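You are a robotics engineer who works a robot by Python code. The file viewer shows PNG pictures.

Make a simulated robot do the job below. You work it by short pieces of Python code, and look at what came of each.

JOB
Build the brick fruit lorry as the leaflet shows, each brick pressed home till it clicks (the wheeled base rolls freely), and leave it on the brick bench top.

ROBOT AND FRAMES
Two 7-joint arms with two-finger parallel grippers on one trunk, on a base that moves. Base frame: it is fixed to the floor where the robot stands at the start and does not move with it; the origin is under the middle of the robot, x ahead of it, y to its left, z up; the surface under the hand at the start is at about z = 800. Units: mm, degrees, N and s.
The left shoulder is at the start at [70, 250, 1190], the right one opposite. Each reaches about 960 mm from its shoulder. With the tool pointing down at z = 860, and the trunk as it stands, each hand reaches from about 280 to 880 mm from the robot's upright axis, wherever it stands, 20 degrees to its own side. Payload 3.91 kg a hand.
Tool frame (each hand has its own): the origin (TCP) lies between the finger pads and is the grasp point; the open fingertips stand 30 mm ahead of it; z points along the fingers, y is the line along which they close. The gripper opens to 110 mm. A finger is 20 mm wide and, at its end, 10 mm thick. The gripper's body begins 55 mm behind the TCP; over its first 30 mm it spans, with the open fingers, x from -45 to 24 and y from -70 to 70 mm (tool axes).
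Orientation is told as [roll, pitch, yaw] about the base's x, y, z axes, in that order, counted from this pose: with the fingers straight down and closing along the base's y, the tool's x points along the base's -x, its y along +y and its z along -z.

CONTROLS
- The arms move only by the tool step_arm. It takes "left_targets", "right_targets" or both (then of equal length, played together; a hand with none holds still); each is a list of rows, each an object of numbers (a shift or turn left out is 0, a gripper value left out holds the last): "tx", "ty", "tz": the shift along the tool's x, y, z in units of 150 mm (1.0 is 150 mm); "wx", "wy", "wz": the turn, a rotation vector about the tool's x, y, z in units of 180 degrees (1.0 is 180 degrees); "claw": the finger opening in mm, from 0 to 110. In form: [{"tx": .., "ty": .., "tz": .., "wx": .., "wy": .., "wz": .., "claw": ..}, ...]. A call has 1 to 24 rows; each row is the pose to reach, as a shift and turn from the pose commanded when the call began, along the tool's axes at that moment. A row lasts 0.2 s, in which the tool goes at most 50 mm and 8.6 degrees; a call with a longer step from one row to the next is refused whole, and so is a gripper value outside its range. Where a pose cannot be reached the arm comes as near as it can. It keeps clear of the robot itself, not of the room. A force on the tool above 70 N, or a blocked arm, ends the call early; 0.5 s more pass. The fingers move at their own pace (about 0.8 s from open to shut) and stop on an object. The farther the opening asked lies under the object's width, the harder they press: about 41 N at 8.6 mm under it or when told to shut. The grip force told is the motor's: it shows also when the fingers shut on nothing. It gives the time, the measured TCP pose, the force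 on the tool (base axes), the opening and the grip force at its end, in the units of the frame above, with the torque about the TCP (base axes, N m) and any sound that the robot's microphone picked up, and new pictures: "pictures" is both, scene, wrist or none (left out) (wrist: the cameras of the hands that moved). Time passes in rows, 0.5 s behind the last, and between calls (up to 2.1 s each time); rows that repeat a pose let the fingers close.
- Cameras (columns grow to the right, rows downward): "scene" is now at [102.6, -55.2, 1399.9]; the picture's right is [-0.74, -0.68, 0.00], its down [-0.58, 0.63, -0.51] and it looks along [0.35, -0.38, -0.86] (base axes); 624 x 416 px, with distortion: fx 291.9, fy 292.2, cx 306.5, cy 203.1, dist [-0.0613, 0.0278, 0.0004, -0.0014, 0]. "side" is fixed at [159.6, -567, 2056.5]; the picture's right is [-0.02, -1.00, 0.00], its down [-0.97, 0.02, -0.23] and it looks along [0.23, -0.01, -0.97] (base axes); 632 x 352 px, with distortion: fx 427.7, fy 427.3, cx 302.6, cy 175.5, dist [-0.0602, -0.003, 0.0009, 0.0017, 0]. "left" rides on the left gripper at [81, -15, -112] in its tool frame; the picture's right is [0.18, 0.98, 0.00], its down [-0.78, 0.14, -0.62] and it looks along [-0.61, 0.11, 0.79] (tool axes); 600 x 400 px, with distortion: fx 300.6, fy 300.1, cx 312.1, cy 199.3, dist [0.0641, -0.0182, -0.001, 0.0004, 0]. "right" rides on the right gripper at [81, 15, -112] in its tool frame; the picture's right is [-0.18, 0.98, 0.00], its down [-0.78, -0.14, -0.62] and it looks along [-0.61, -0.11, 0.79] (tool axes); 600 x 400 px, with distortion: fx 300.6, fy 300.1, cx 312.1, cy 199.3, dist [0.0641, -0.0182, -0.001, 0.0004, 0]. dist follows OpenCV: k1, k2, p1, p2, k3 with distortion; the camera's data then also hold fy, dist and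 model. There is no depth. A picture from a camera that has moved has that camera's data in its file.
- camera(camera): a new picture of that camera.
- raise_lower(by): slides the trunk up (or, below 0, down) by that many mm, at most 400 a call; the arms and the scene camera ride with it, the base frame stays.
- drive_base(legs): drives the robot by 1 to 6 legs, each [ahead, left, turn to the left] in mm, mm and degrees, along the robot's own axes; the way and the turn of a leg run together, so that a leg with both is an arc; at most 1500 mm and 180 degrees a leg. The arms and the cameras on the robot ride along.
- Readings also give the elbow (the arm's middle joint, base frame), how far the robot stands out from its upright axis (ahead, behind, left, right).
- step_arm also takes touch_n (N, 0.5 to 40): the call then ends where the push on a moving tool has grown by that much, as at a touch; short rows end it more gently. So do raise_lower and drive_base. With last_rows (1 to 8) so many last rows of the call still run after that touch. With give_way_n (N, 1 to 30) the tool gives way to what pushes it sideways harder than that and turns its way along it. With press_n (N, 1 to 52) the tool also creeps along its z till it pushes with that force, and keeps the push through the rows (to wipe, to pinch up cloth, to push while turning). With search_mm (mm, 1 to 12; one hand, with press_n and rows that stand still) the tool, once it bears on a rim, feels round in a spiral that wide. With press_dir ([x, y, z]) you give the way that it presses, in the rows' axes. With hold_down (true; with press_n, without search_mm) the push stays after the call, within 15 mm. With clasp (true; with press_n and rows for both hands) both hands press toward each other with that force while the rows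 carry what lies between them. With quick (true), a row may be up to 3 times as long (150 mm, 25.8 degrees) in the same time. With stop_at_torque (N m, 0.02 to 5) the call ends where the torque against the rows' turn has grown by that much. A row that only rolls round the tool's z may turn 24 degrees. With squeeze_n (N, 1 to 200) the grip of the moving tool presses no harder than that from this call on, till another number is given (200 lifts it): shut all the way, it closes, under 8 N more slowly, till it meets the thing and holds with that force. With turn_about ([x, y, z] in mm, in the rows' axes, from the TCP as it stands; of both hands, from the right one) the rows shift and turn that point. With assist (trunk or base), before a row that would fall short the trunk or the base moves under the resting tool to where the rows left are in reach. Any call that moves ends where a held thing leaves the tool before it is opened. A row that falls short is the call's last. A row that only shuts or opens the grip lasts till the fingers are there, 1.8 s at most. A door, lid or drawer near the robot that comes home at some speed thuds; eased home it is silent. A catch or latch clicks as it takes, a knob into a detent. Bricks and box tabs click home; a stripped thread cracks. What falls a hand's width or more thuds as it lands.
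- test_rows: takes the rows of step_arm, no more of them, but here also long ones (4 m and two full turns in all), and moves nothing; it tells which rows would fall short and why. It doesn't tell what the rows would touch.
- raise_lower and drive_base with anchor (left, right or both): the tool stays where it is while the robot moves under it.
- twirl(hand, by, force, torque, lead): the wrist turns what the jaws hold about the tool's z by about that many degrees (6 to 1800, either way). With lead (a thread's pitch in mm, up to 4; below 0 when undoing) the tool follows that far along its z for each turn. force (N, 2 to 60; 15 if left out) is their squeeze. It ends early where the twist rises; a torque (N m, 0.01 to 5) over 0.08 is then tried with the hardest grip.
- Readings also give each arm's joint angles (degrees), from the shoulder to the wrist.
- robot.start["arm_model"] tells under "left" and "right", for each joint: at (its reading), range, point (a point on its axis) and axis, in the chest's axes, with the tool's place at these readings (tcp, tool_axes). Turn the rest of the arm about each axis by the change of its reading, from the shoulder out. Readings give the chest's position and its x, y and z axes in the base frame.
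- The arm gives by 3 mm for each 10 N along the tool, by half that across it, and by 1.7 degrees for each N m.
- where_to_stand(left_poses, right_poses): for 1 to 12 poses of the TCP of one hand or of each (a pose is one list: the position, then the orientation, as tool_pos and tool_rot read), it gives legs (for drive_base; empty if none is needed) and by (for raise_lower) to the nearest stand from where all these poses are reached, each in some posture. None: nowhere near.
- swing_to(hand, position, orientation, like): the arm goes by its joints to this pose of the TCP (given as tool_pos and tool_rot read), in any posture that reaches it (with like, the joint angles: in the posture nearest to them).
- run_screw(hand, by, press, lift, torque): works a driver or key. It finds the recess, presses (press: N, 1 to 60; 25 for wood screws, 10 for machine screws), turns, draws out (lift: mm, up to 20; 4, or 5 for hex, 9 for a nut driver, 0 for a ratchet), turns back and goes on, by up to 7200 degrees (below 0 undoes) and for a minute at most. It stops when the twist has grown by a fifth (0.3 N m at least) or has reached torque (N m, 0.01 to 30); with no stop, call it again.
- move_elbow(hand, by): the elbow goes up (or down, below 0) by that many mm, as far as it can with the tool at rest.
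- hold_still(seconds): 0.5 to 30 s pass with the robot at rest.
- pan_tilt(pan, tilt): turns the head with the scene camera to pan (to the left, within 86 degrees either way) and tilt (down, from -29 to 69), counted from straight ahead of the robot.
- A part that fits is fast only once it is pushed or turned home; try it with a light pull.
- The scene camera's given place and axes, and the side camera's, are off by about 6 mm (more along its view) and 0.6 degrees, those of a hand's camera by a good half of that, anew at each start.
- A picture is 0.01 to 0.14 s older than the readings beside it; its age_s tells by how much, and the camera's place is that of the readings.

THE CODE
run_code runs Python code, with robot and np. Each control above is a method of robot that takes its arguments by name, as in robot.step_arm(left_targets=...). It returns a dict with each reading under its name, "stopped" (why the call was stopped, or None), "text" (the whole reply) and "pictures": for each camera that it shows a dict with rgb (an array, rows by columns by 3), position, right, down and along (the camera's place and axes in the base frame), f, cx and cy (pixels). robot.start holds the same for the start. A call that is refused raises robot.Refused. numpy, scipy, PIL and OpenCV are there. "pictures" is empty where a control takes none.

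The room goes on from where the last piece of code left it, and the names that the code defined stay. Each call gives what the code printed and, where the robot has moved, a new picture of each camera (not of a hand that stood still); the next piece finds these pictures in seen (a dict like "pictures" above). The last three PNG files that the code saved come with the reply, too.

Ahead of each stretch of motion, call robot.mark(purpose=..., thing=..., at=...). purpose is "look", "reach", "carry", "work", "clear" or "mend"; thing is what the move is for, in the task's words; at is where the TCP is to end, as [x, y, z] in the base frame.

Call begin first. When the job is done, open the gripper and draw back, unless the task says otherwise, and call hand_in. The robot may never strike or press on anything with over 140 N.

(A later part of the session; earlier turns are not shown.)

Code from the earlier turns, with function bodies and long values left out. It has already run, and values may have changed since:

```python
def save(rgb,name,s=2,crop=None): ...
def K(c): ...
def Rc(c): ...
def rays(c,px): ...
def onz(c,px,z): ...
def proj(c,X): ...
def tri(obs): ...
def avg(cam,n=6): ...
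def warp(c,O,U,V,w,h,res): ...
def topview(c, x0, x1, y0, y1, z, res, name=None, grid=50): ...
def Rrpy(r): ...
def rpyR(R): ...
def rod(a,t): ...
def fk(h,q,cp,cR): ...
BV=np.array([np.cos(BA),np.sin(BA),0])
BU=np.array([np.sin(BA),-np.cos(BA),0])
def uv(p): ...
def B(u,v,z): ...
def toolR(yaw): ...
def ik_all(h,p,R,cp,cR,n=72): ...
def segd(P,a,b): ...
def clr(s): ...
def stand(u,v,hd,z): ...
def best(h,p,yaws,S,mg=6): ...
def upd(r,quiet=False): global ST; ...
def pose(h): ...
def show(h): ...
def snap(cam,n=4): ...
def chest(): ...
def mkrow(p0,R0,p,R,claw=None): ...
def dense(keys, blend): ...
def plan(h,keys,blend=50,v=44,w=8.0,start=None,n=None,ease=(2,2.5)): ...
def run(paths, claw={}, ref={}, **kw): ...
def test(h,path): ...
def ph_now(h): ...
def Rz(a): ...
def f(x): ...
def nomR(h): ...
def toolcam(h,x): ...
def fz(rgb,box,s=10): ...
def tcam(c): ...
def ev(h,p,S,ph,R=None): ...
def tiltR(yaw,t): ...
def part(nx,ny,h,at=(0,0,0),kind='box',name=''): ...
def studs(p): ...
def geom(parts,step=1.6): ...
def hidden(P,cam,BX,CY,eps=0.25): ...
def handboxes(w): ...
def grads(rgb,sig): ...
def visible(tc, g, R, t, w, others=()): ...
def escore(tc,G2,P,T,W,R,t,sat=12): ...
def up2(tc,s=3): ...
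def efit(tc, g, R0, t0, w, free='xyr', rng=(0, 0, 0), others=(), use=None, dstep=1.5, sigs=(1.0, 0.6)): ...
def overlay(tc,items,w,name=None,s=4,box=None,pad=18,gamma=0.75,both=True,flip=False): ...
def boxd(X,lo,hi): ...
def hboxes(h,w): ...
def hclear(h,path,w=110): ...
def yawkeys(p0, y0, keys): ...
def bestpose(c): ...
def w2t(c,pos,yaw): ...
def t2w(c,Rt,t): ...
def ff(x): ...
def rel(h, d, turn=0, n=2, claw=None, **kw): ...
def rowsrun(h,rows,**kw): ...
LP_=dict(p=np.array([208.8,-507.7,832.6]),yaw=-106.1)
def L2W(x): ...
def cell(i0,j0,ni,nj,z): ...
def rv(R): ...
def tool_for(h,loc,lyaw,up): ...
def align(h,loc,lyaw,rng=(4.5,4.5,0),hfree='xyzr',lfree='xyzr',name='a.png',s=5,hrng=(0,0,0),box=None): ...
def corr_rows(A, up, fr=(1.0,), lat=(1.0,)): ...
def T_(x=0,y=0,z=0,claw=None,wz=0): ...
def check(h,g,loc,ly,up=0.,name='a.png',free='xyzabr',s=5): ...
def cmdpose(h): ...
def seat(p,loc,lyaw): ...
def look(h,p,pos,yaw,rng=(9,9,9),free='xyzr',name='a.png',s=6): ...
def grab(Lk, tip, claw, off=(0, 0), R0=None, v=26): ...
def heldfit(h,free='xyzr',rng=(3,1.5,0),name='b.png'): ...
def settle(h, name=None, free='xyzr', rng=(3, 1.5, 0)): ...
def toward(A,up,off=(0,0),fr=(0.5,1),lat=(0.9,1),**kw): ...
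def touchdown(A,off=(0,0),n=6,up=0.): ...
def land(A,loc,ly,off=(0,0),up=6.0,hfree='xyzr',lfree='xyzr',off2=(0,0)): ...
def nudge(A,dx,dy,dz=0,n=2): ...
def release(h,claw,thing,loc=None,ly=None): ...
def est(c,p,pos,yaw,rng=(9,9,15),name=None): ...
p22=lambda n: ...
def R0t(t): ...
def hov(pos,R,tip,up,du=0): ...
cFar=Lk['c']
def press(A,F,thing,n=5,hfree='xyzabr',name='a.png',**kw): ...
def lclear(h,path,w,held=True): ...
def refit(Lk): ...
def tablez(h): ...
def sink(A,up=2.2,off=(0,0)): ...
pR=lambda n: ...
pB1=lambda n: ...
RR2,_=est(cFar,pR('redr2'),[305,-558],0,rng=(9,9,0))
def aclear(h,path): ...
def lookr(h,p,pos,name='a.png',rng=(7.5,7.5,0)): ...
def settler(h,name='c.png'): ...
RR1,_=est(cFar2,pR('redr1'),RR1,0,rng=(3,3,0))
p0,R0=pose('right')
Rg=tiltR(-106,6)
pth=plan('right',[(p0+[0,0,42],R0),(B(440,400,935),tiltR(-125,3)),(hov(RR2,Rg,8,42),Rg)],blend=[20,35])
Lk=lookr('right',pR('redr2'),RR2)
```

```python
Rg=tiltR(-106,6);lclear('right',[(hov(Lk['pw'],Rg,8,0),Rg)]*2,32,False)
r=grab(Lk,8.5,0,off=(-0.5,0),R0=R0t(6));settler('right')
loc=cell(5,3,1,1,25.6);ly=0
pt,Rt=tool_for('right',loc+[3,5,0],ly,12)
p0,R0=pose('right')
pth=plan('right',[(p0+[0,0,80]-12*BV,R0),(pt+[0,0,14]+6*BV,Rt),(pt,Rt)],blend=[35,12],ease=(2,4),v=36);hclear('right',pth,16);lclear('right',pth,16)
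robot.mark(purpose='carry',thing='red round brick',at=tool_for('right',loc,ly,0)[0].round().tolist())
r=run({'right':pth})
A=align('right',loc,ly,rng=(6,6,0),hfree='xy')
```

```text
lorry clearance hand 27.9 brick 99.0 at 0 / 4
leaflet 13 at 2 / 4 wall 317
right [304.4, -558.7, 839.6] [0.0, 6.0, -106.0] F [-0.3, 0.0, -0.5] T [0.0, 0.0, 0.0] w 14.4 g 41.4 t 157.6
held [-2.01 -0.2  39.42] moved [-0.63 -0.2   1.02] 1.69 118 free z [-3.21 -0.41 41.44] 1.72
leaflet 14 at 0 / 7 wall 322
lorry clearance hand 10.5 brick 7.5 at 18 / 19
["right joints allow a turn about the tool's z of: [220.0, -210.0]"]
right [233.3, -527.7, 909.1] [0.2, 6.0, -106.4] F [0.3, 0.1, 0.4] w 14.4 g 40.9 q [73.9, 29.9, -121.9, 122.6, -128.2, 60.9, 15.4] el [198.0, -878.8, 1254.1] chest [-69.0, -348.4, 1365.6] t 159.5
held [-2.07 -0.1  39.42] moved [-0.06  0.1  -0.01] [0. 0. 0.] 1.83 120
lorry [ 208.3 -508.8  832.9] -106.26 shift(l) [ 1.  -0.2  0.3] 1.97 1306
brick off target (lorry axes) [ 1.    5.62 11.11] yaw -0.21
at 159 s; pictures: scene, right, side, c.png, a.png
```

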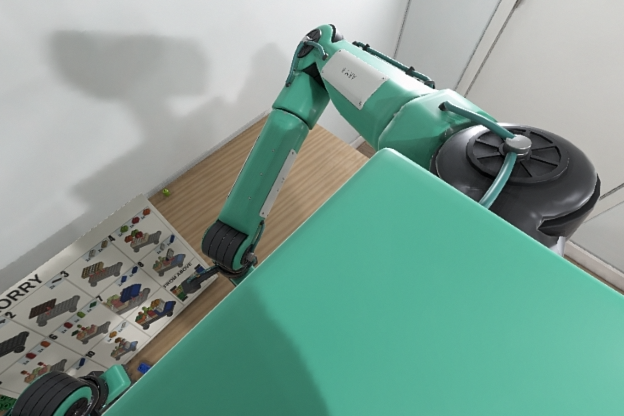

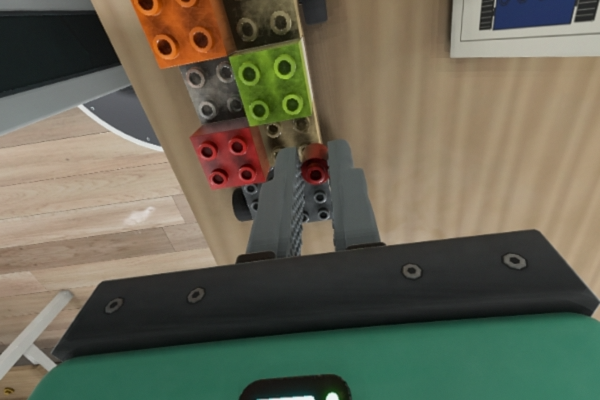

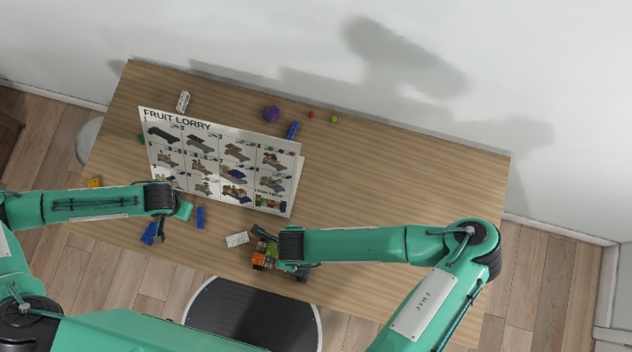

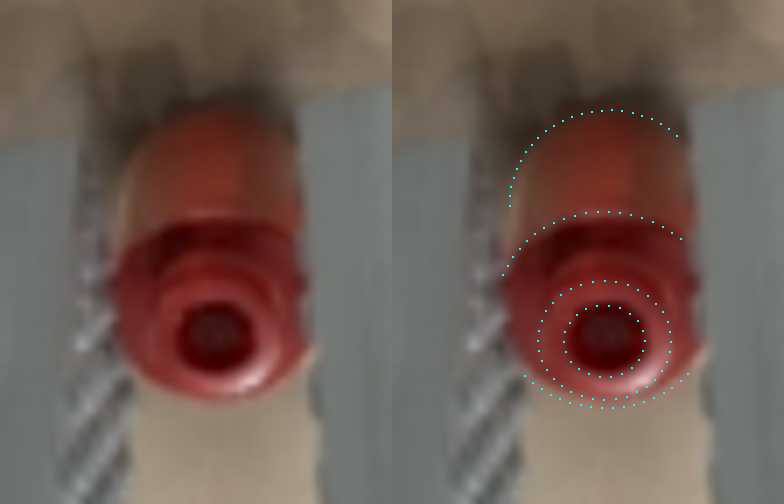

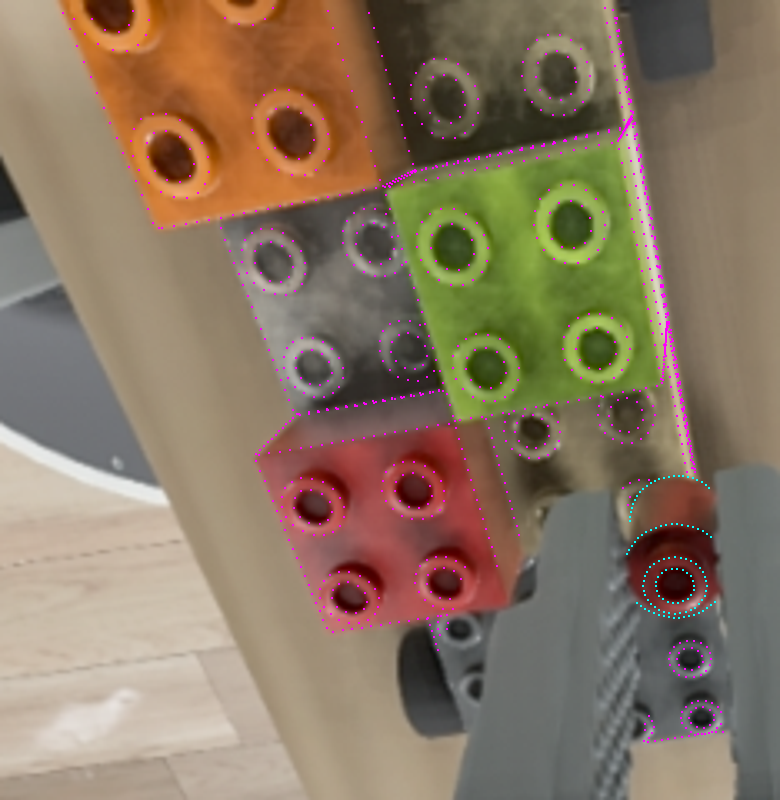

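```python
A['ey']=0;r=toward(A,6.2)
A=align('right',loc,ly,rng=(0,0,0),name=None,hfree='xy');A['ey']=0
r=sink(A,up=2.4)
A=align('right',loc,ly,rng=(0,0,0),hfree='xy')
```

```text
right [228.9, -525.6, 904.3] [0.2, 6.0, -106.5] F [-0.1, 0.6, 0.3] T [0.02, -0.02, -0.01] w 14.4 g 41.5 t 160.3
held [-2.03 -0.05 39.42] moved [0.04 0.06 0.  ] [0. 0. 0.] 1.79 118
lorry [ 208.3 -509.4  833.3] -106.38 shift(l) [0.6 0.2 0.7] 2.05 1262
brick off target (lorry axes) [ 0.36 -0.16  6.28] yaw -0.15
right [227.4, -524.6, 902.0] [0.3, 6.0, -106.4] F [0.3, -1.1, 5.5] T [-0.01, -0.03, -0.02] w 14.4 g 41.4 t 161.1
held [-2.06 -0.08 39.42] moved [-0.03 -0.03 -0.  ] [0. 0. 0.] 1.71 120
lorry [ 208.  -509.4  832.2] -106.34 shift(l) [ 0.1 -0.3 -0.4] 2.01 1257
brick off target (lorry axes) [-0.46 -0.64  4.18] yaw -0.1
at 161 s; pictures: scene, right, side, a.png
```

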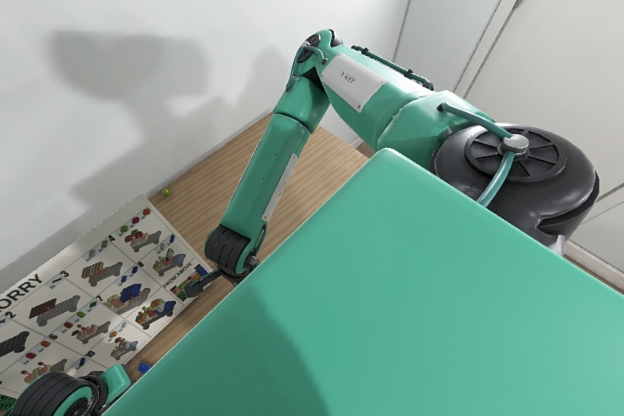

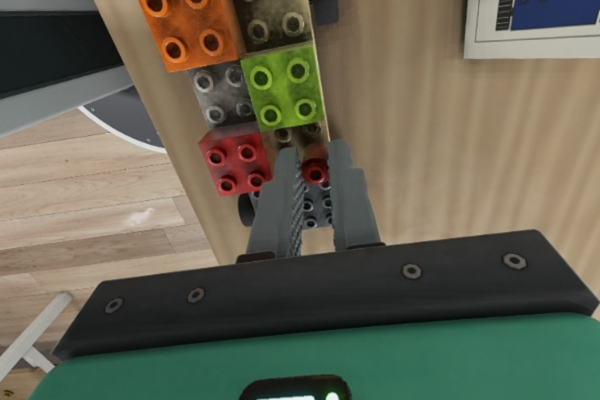

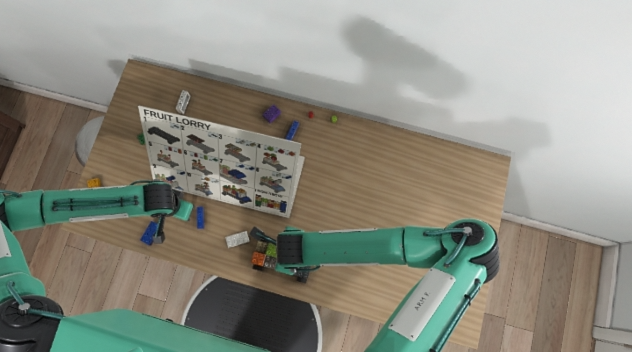

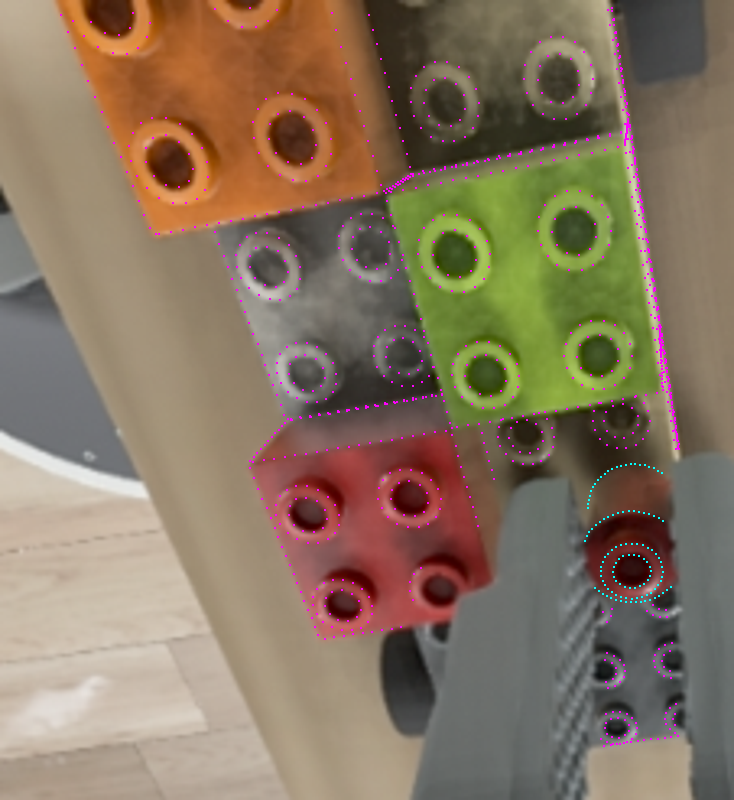

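```python
robot.mark(purpose='mend',thing='red round brick',at=(pose('right')[0]).round().tolist())
r=nudge(A,0.55,0.75,2.3)
A=align('right',loc,ly,rng=(0,0,0),name=None,hfree='xy');A['ey']=0
```

```text
right [228.5, -524.9, 901.5] [0.2, 6.0, -106.4] F [-1.4, 0.8, 2.5] T [0.01, 0.01, -0.03] w 14.4 g 40.8 t 161.9
held [-2.02 -0.05 39.42] moved [0.03 0.02 0.  ] [0. 0. 0.] 1.72 120
lorry [ 208.2 -510.2  832.6] -106.35 shift(l) [0.7 0.4 0. ] 1.99 1259
brick off target (lorry axes) [-0.45 -0.32  4.13] yaw -0.11
at 162 s; pictures: scene, side
```

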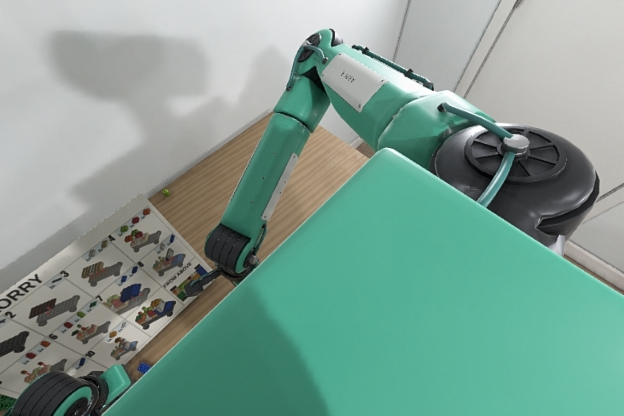

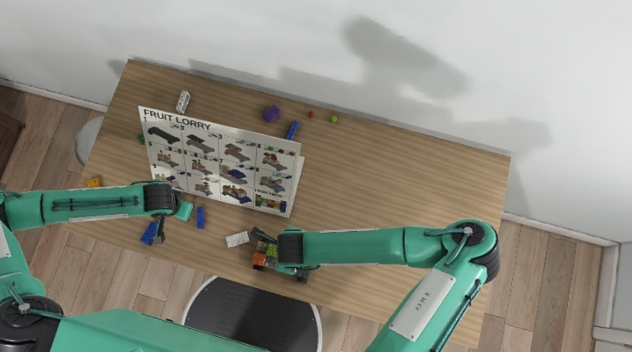

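```python
A=press(A,14,'red round brick',n=3,hfree='xy',search_mm=1.5)
```

```text
['the right tool went since the first touch: [0.3, -0.9, 0.0]']
right [228.3, -526.9, 902.1] [0.4, 6.1, -107.4] F [3.0, -0.9, 9.0] T [-0.04, -0.09, -0.01] w 14.4 g 40.8 t 178.5
held [-2.05 -0.09 39.42] moved [-0.03 -0.03 -0.  ] [0. 0. 0.] 1.75 120
lorry [ 207.3 -509.6  832.6] -106.39 shift(l) [-0.3 -1.   0. ] 1.96 1273
brick off target (lorry axes) [-0.46  0.44  4.04] yaw -1.0
at 179 s; pictures: scene, side, a.png
```

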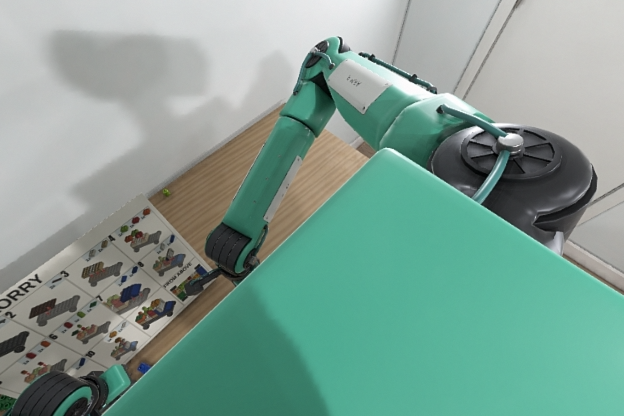

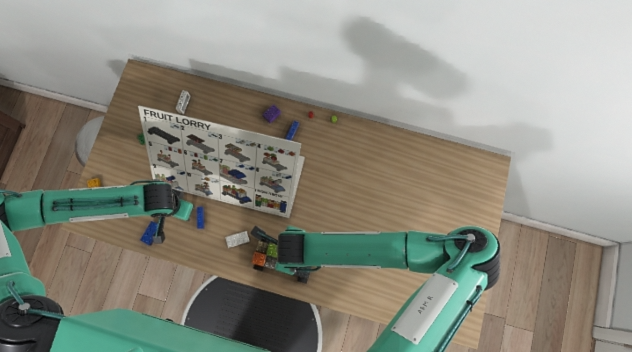

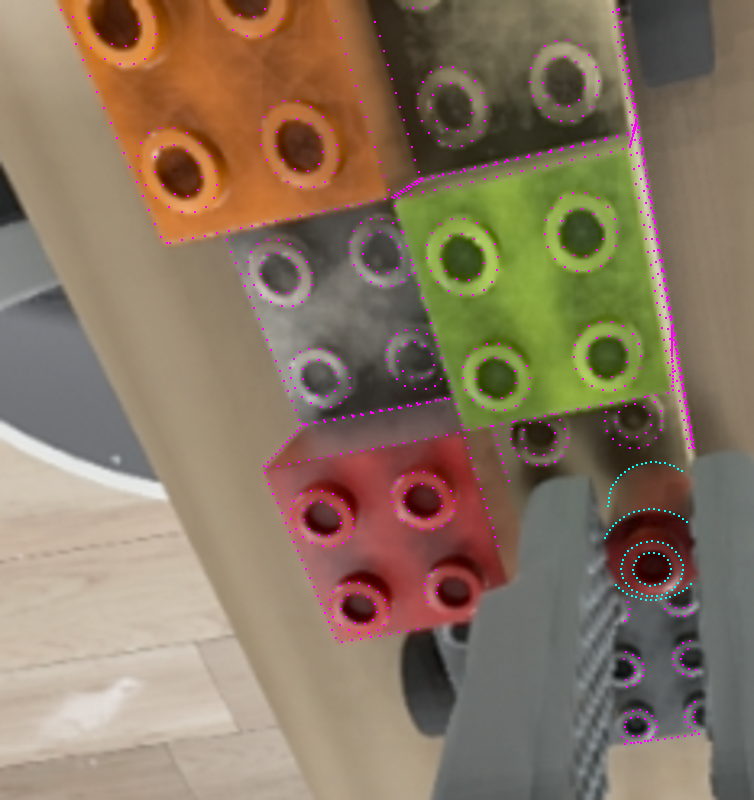

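```python
robot.mark(purpose='mend',thing='red round brick',at=(pose('right')[0]+[0,0,1]).round().tolist())
d=A['Rl']@np.array([0,0,5.2]);d2=A['Rl']@np.array([0.7,-0.3,5.2])
r=rowsrun('right',[T_(*d),T_(*d2)])
A=align('right',loc,ly,rng=(0,0,0),name=None,hfree='xy');A['ey']=0
show('right');print(ph_now('right'))
```

```text
right [225.3, -525.4, 903.5] [0.1, 6.0, -106.5] F [0.0, -0.2, -0.4] T [0.01, -0.01, -0.02] w 14.4 g 41.2 t 179.4
held [-1.99 -0.09 39.42] moved [0.05 0.   0.01] [0. 0. 0.] 1.78 120
lorry [ 207.4 -511.4  832.4] -106.43 shift(l) [ 1.6  0.6 -0.2] 2.03 1250
brick off target (lorry axes) [-0.51 -3.01  5.93] yaw -0.16
right [225.3, -525.4, 903.5] [0.1, 6.0, -106.5] F [0.0, -0.2, -0.4] w 14.4 g 41.2 q [70.1, 31.3, -119.1, 123.0, -130.1, 63.6, 14.4] el [181.8, -885.7, 1238.6] chest [-69.1, -348.3, 1365.5] t 179.4
(np.float64(83.0), 225)
at 179 s; pictures: scene, right, side
```

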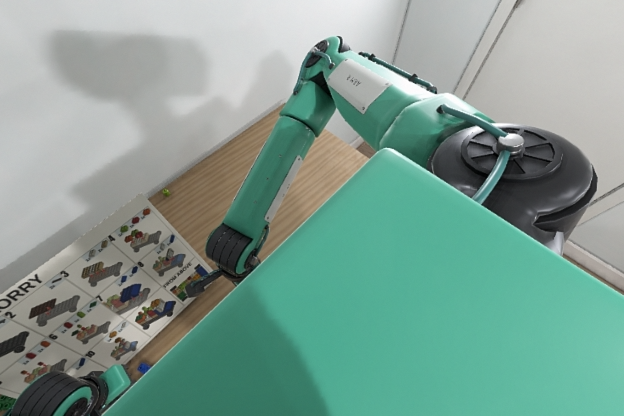

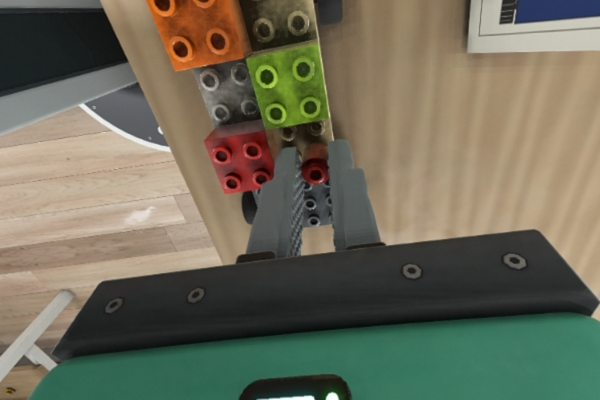

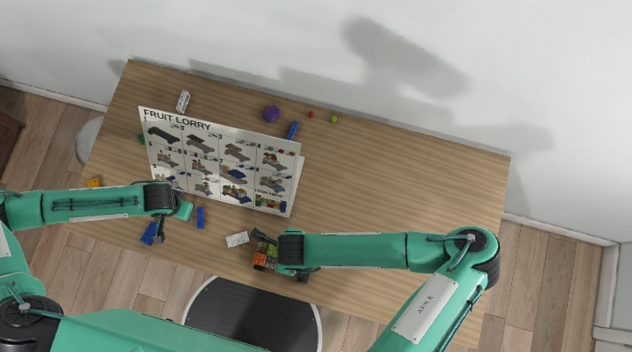

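```python
r=toward(A,5.0,(0.2,0),fr=(0.3,0.7,1),lat=(0.6,0.9,1))
A=align('right',loc,ly,rng=(0,0,0),name=None,hfree='xy');A['ey']=0
```

```text
right [228.7, -527.9, 902.0] [0.1, 6.0, -106.5] F [0.1, 0.7, 0.4] T [-0.02, 0.0, 0.0] w 14.4 g 40.7 t 180.5
held [-2.01 -0.08 39.42] moved [-0.01  0.01 -0.  ] [0. 0. 0.] 1.78 120
lorry [ 207.7 -511.4  833. ] -106.33 shift(l) [0.  0.2 0.4] 1.97 1264
brick off target (lorry axes) [0.03 0.71 4.58] yaw -0.15
at 180 s; pictures: scene, right, side
```

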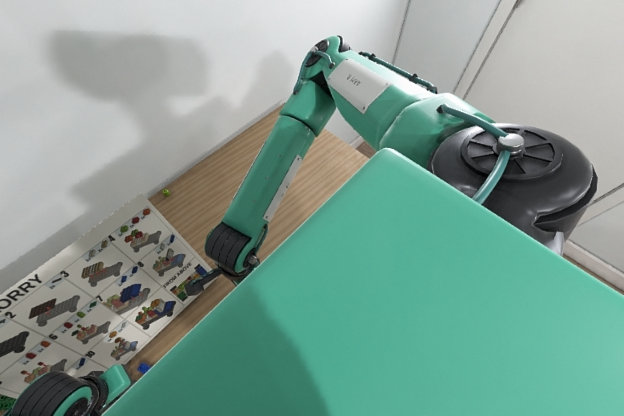

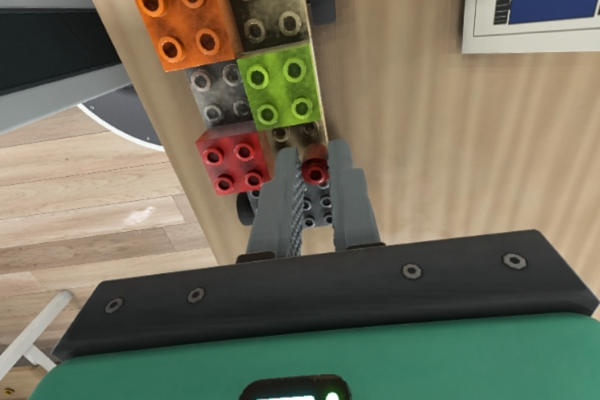

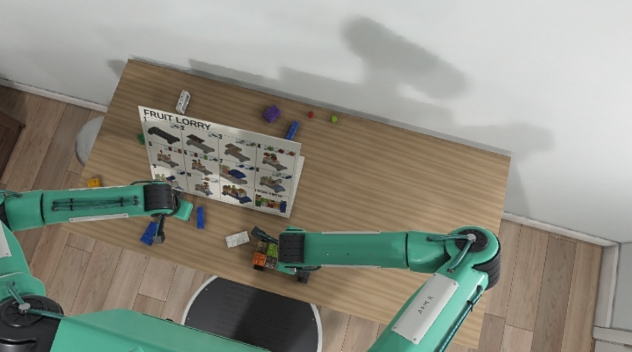

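```python
r=sink(A,up=2.3,off=(0.15,0.15))
A=align('right',loc,ly,rng=(0,0,0),name=None,hfree='xy');A['ey']=0
```

```text
right [228.3, -528.4, 902.6] [0.1, 6.0, -106.5] F [-0.7, -0.9, 0.2] T [-0.02, 0.01, -0.01] w 14.4 g 41.4 t 181.3
held [-2.01 -0.11 39.42] moved [ 0.   -0.03  0.  ] [0. 0. 0.] 1.76 120
lorry [ 207.6 -511.9  833.5] -106.28 shift(l) [0.5 0.1 0.9] 1.98 1257
brick off target (lorry axes) [ 0.28 -0.23  3.62] yaw -0.32
at 181 s; pictures: scene, side
```

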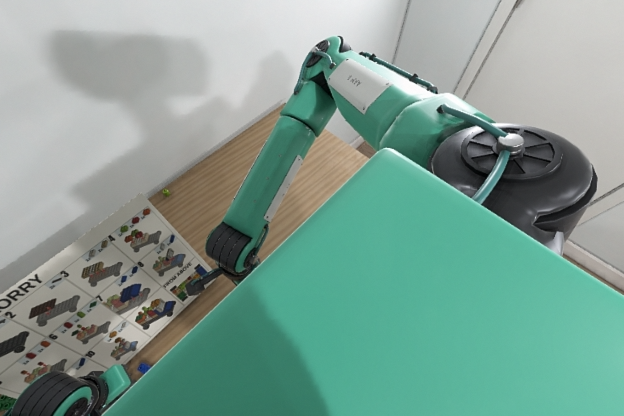

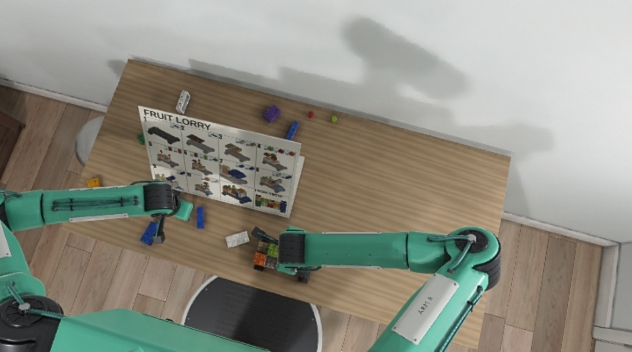

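```python
A=press(A,11,'red round brick',n=4,hfree='xy')
if not A['click'] and A['e'][2]<3.7: A=press(A,20,'red round brick',n=4,hfree='xy')
```

```text
['heard: click']
right [228.5, -527.8, 898.5] [0.2, 6.1, -106.5] F [1.4, -0.5, 10.0] T [-0.05, -0.07, -0.01] w 14.4 g 40.7 t 182.5
held [-2.02 -0.12 39.42] moved [-0.02 -0.   -0.  ] [0. 0. 0.] 1.81 120
lorry [ 208.3 -511.7  833.3] -106.22 shift(l) [-0.4  0.6  0.7] 1.98 1249
brick off target (lorry axes) [ 0.3  -0.31 -0.19] yaw -0.32
at 183 s; pictures: scene, right, side, a.png
```

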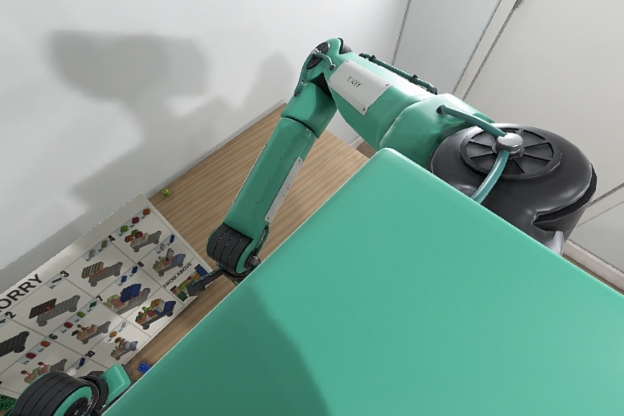

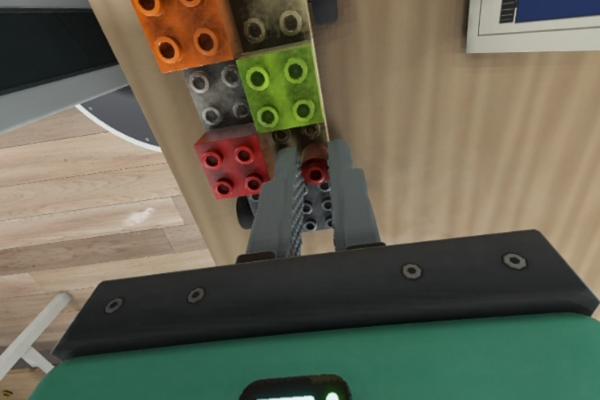

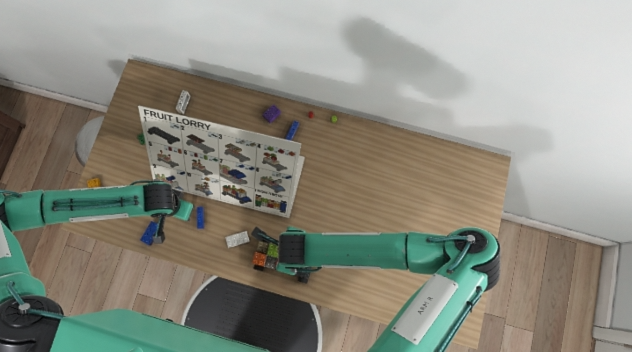

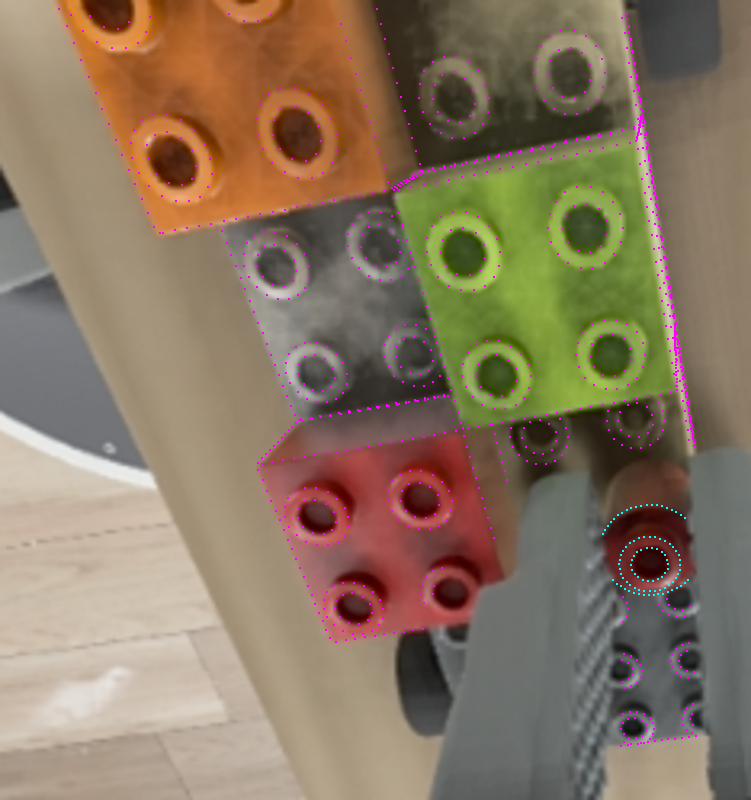

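```python
release('right',21,'red round brick',loc,ly)
p0,R0=pose('right');Rg=tiltR(-3,-16)
pth=plan('right',[(p0+[0,0,40],R0),(B(560,430,935),tiltR(-50,-6)),(B(560,700,905),tiltR(-8,-15)),(hov(RR1,Rg,8,42,14)-8*BV,Rg)],blend=[20,70,70])
hclear('right',pth,32);lclear('right',pth,21,False);aclear('right',pth);test('right',pth+[(hov(RR1,Rg,8,0),Rg)]);hclear('right',[(hov(RR1,Rg,8,0),Rg)],32);aclear('right',[(hov(RR1,Rg,8,0),Rg)])
```

```text
right [226.1, -528.4, 898.0] [0.1, 6.0, -106.5] F [-0.5, -1.2, 0.1] T [0.02, -0.01, -0.05] w 21.1 g 0.1 t 183.4
leaflet 40 at 17 / 20 wall 21
lorry clearance hand 4.3 brick 99.0 at 0 / 58
arm axis to leaflet [229, 237, 234, 230, 228, 226, 224, 220, 216, 201, 178, 159, 147, 143, 140, 128, 113, 99, 89, 84]
every row is in reach
leaflet 65 at 0 / 1 wall 13
arm axis to leaflet [63]
at 183 s; pictures: scene, right, side
```

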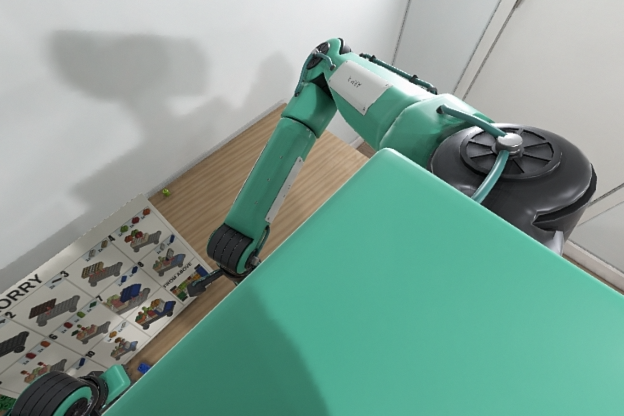

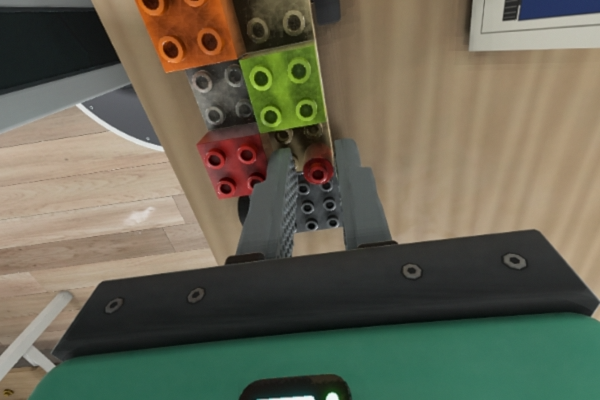

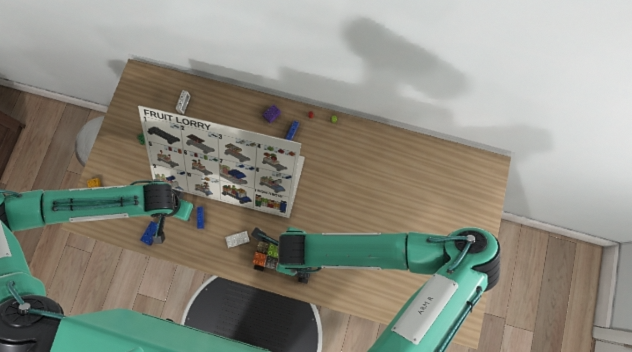

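```python
robot.mark(purpose='reach',thing='second red round brick',at=hov(RR1,Rg,8,0).round().tolist())
r=run({'right':pth},claw={'right':[21,21,21,21,32]});print(ph_now('right'))
Lk=lookr('right',pR('redr1'),RR1)
cs=snap('scene');save(cs['rgb'],'b.png',5,(60,70,260,250))
cd=snap('side');save(cd['rgb'],'c.png',5,(240,60,440,220))
```

```text
["right joints allow a turn about the tool's z of: [320.0, -30.0]"]
right [628.8, -611.7, 878.6] [0.1, -15.8, -3.1] F [0.0, -0.7, 0.1] w 32.2 g 0.1 q [75.5, 6.7, -116.6, 50.0, -94.4, 46.0, -141.5] el [282.9, -741.5, 1253.5] chest [-68.8, -348.1, 1360.7] t 187.9
(np.float64(69.0), 91)
round in tool [ 7.25 11.41 79.06] world [ 645.  -601.5  800.7] -3.11 score 1.79 144
at 188 s; pictures: scene, right, side, a.png, b.png, c.png
```

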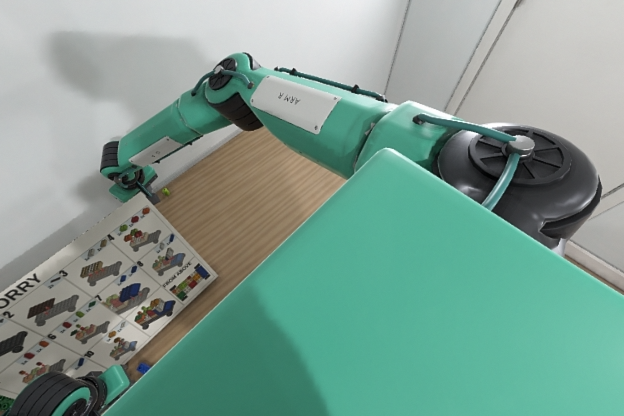

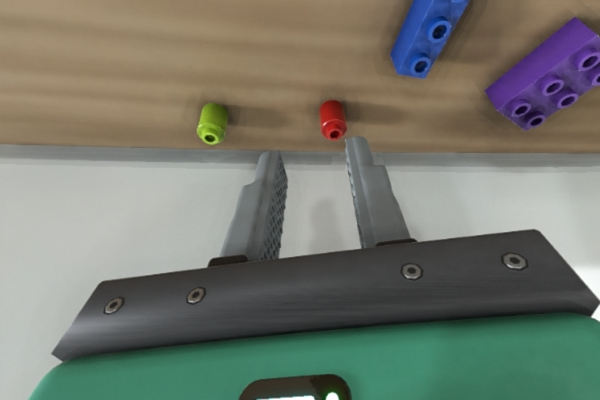

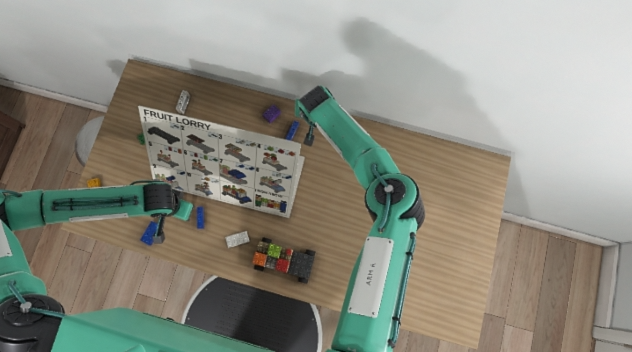

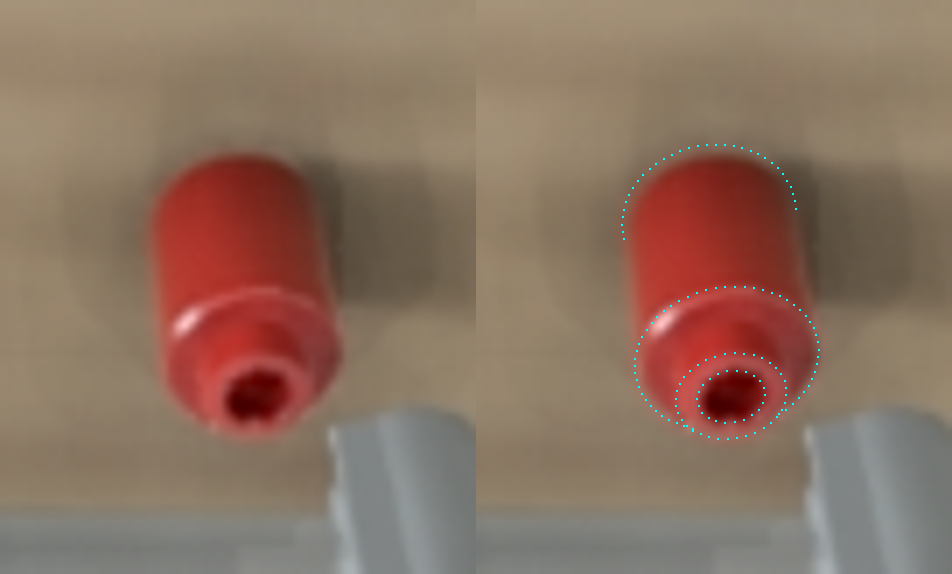

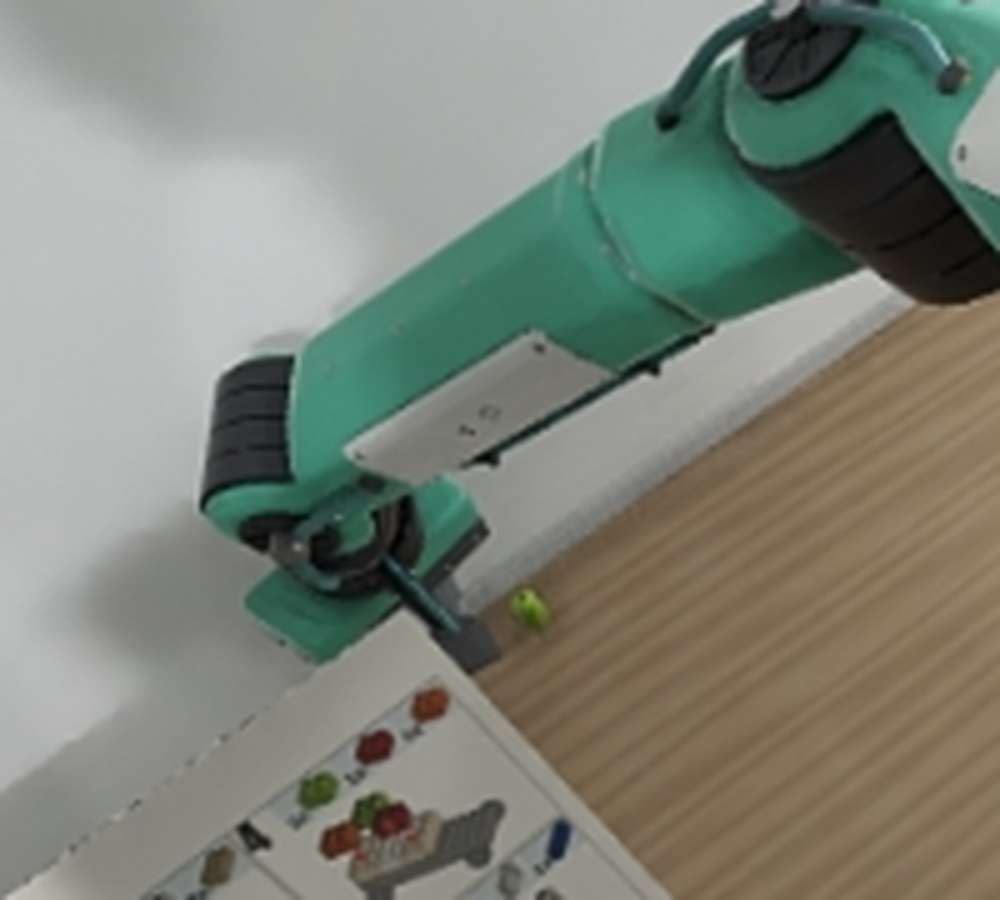

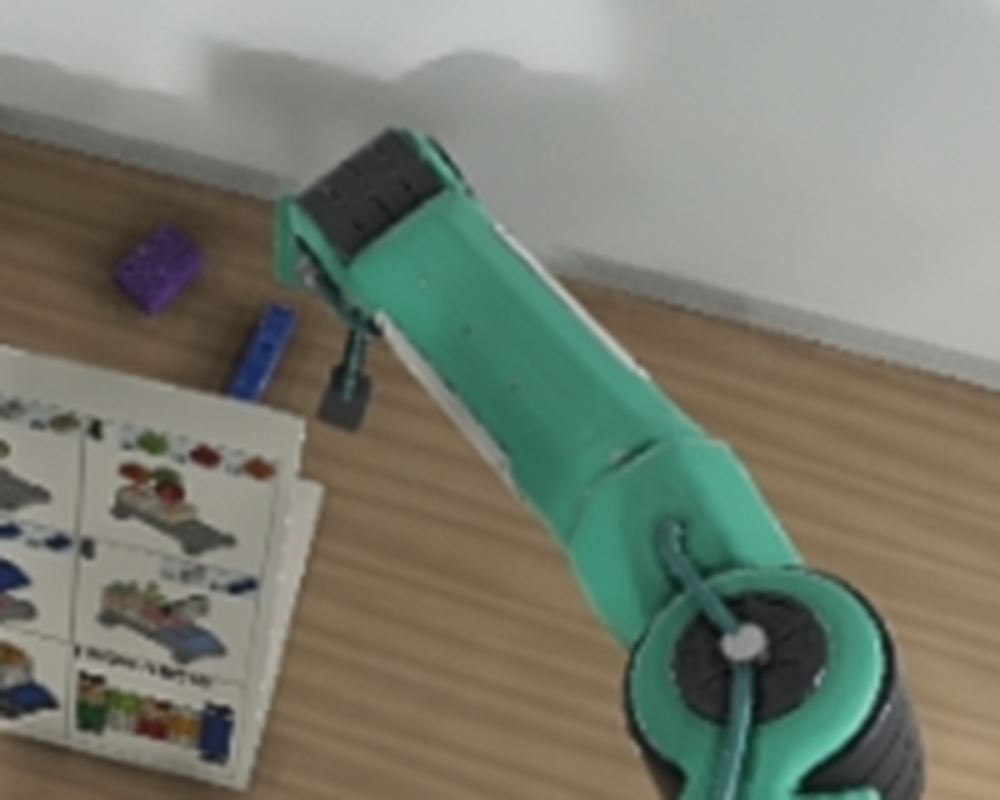

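```python
cFar3=Lk['c']
r=grab(Lk,9,0,off=(2.5,0),R0=R0t(-16));settler('right');print(ph_now('right'))
LP_['p'][:2]=[206.5,-510]
loc=cell(0,3,1,1,25.6);ly=90
pt,Rt=tool_for('left',loc+[-6,3,0],ly,12)
p0,R0=pose('left')
pth=plan('left',[(p0+[0,0,72]+10*BU-8*BV,R0),(pt+[0,0,12]-16*BU,Rt),(pt,Rt)],blend=[35,12],ease=(2,4));hclear('left',pth,16);lclear('left',pth,16)
robot.mark(purpose='carry',thing='orange round brick',at=tool_for('left',loc,ly,0)[0].round().tolist())
r=run({'left':pth})
A=align('left',loc,ly,rng=(6,6,0),hfree='xy')
```

```text
leaflet 56 at 0 / 4 wall 15
right [638.1, -602.1, 838.8] [-0.3, -16.3, -3.0] F [-0.2, -0.3, 0.8] T [0.0, -0.03, 0.0] w 14.3 g 41.0 t 190.4
held [ 4.41  0.18 39.09] moved [-0.47  0.18  1.13] 1.57 107 free z [ 0.52 -0.5  45.72] 1.82
(np.float64(70.0), 67)
leaflet 49 at 0 / 10 wall 389
lorry clearance hand 11.3 brick 7.5 at 27 / 28
["left joints allow a turn about the tool's z of: [300.0, -140.0]"]
left [256.1, -444.1, 908.9] [-0.2, -0.4, -16.3] F [1.1, -0.6, 0.2] w 14.2 g 40.8 q [38.7, 20.1, -83.3, 114.6, 40.5, -97.3, 88.2] el [329.3, -84.9, 1065.7] chest [-66.9, -347.9, 1363.1] t 193.4
held [ 0.69 -0.17 38.63] moved [-0.31 -0.08  0.  ] [0. 0. 0.] 1.54 120
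lorry [ 204.5 -512.8  833.9] -106.68 shift(l) [ 3.3 -1.1  1.3] 1.88 1221
brick off target (lorry axes) [-8.12  3.87 10.4 ] yaw 0.4
at 193 s; pictures: scene, right, left, side, c.png, a.png
```

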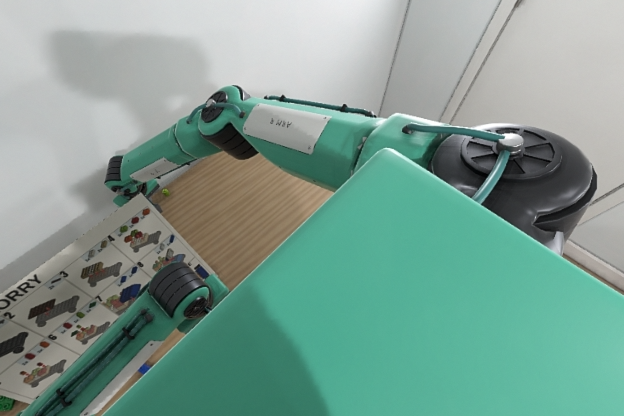

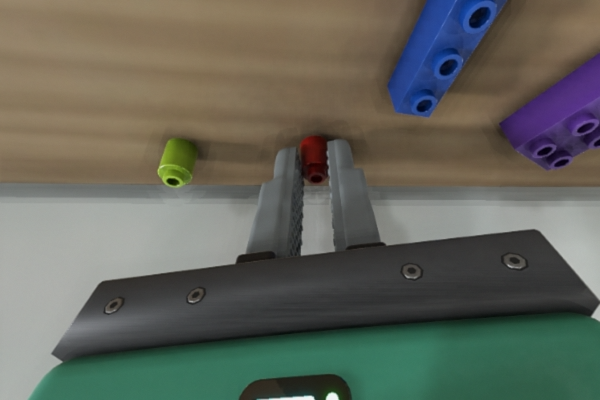

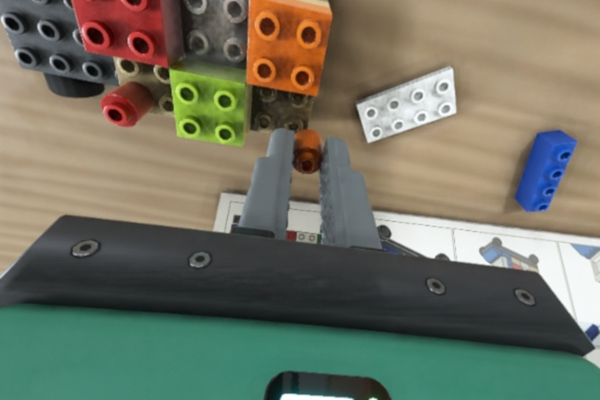

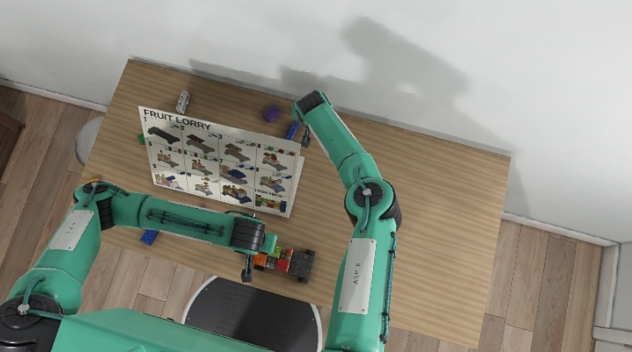

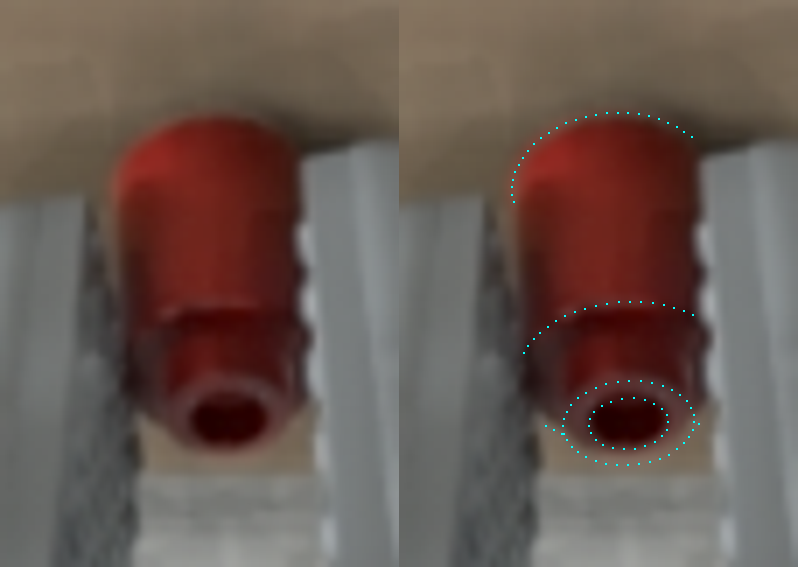

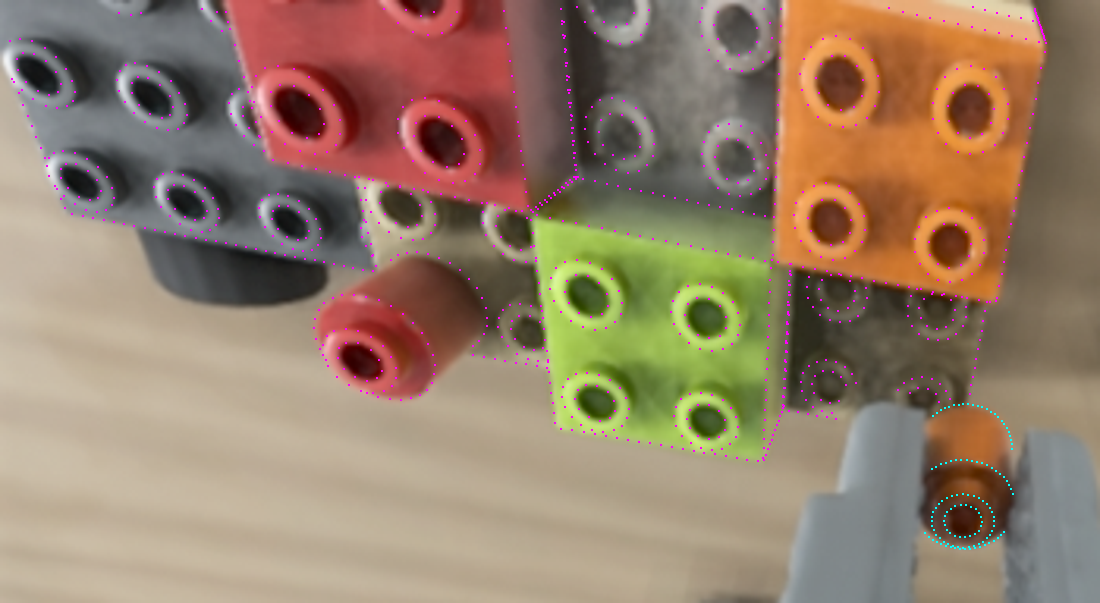

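```python
def near(A,up=5.7,off=(0,0),hfree='xyzr',tol=0.9,rnd=False):
    h=A['h']
    if rnd: A['ey']=0
    r=toward(A,up,off,fr=(0.4,0.8,1),lat=(0.7,0.95,1))
    A=align(h,loc,ly,rng=(0,0,0),name=None,hfree=hfree)
    if rnd: A['ey']=0
    if np.hypot(*A['e'][:2])>tol or A['e'][2]>7:
        if abs(A['ey'])<0.8: A['ey']*=0.5
        r=toward(A,5.4,(0,0),fr=(0.5,1),lat=(0.7,1))
        A=align(h,loc,ly,rng=(0,0,0),name=None,hfree=hfree)
        if rnd: A['ey']=0
    return A
A=near(A,hfree='xy',tol=0.7,rnd=True)
```

```text
left [248.1, -450.0, 902.7] [-0.1, -0.4, -16.3] F [-0.5, 0.8, -0.2] T [0.01, 0.0, 0.0] w 14.2 g 41.1 t 194.2
held [ 0.64 -0.09 38.63] moved [-0.05  0.08 -0.  ] [0. 0. 0.] 1.56 120
lorry [ 204.6 -512.6  832.8] -106.73 shift(l) [-0.2  0.   0.2] 1.9 1418
brick off target (lorry axes) [-0.52 -0.36  5.83] yaw 0.47
at 194 s; pictures: scene, left, side
```

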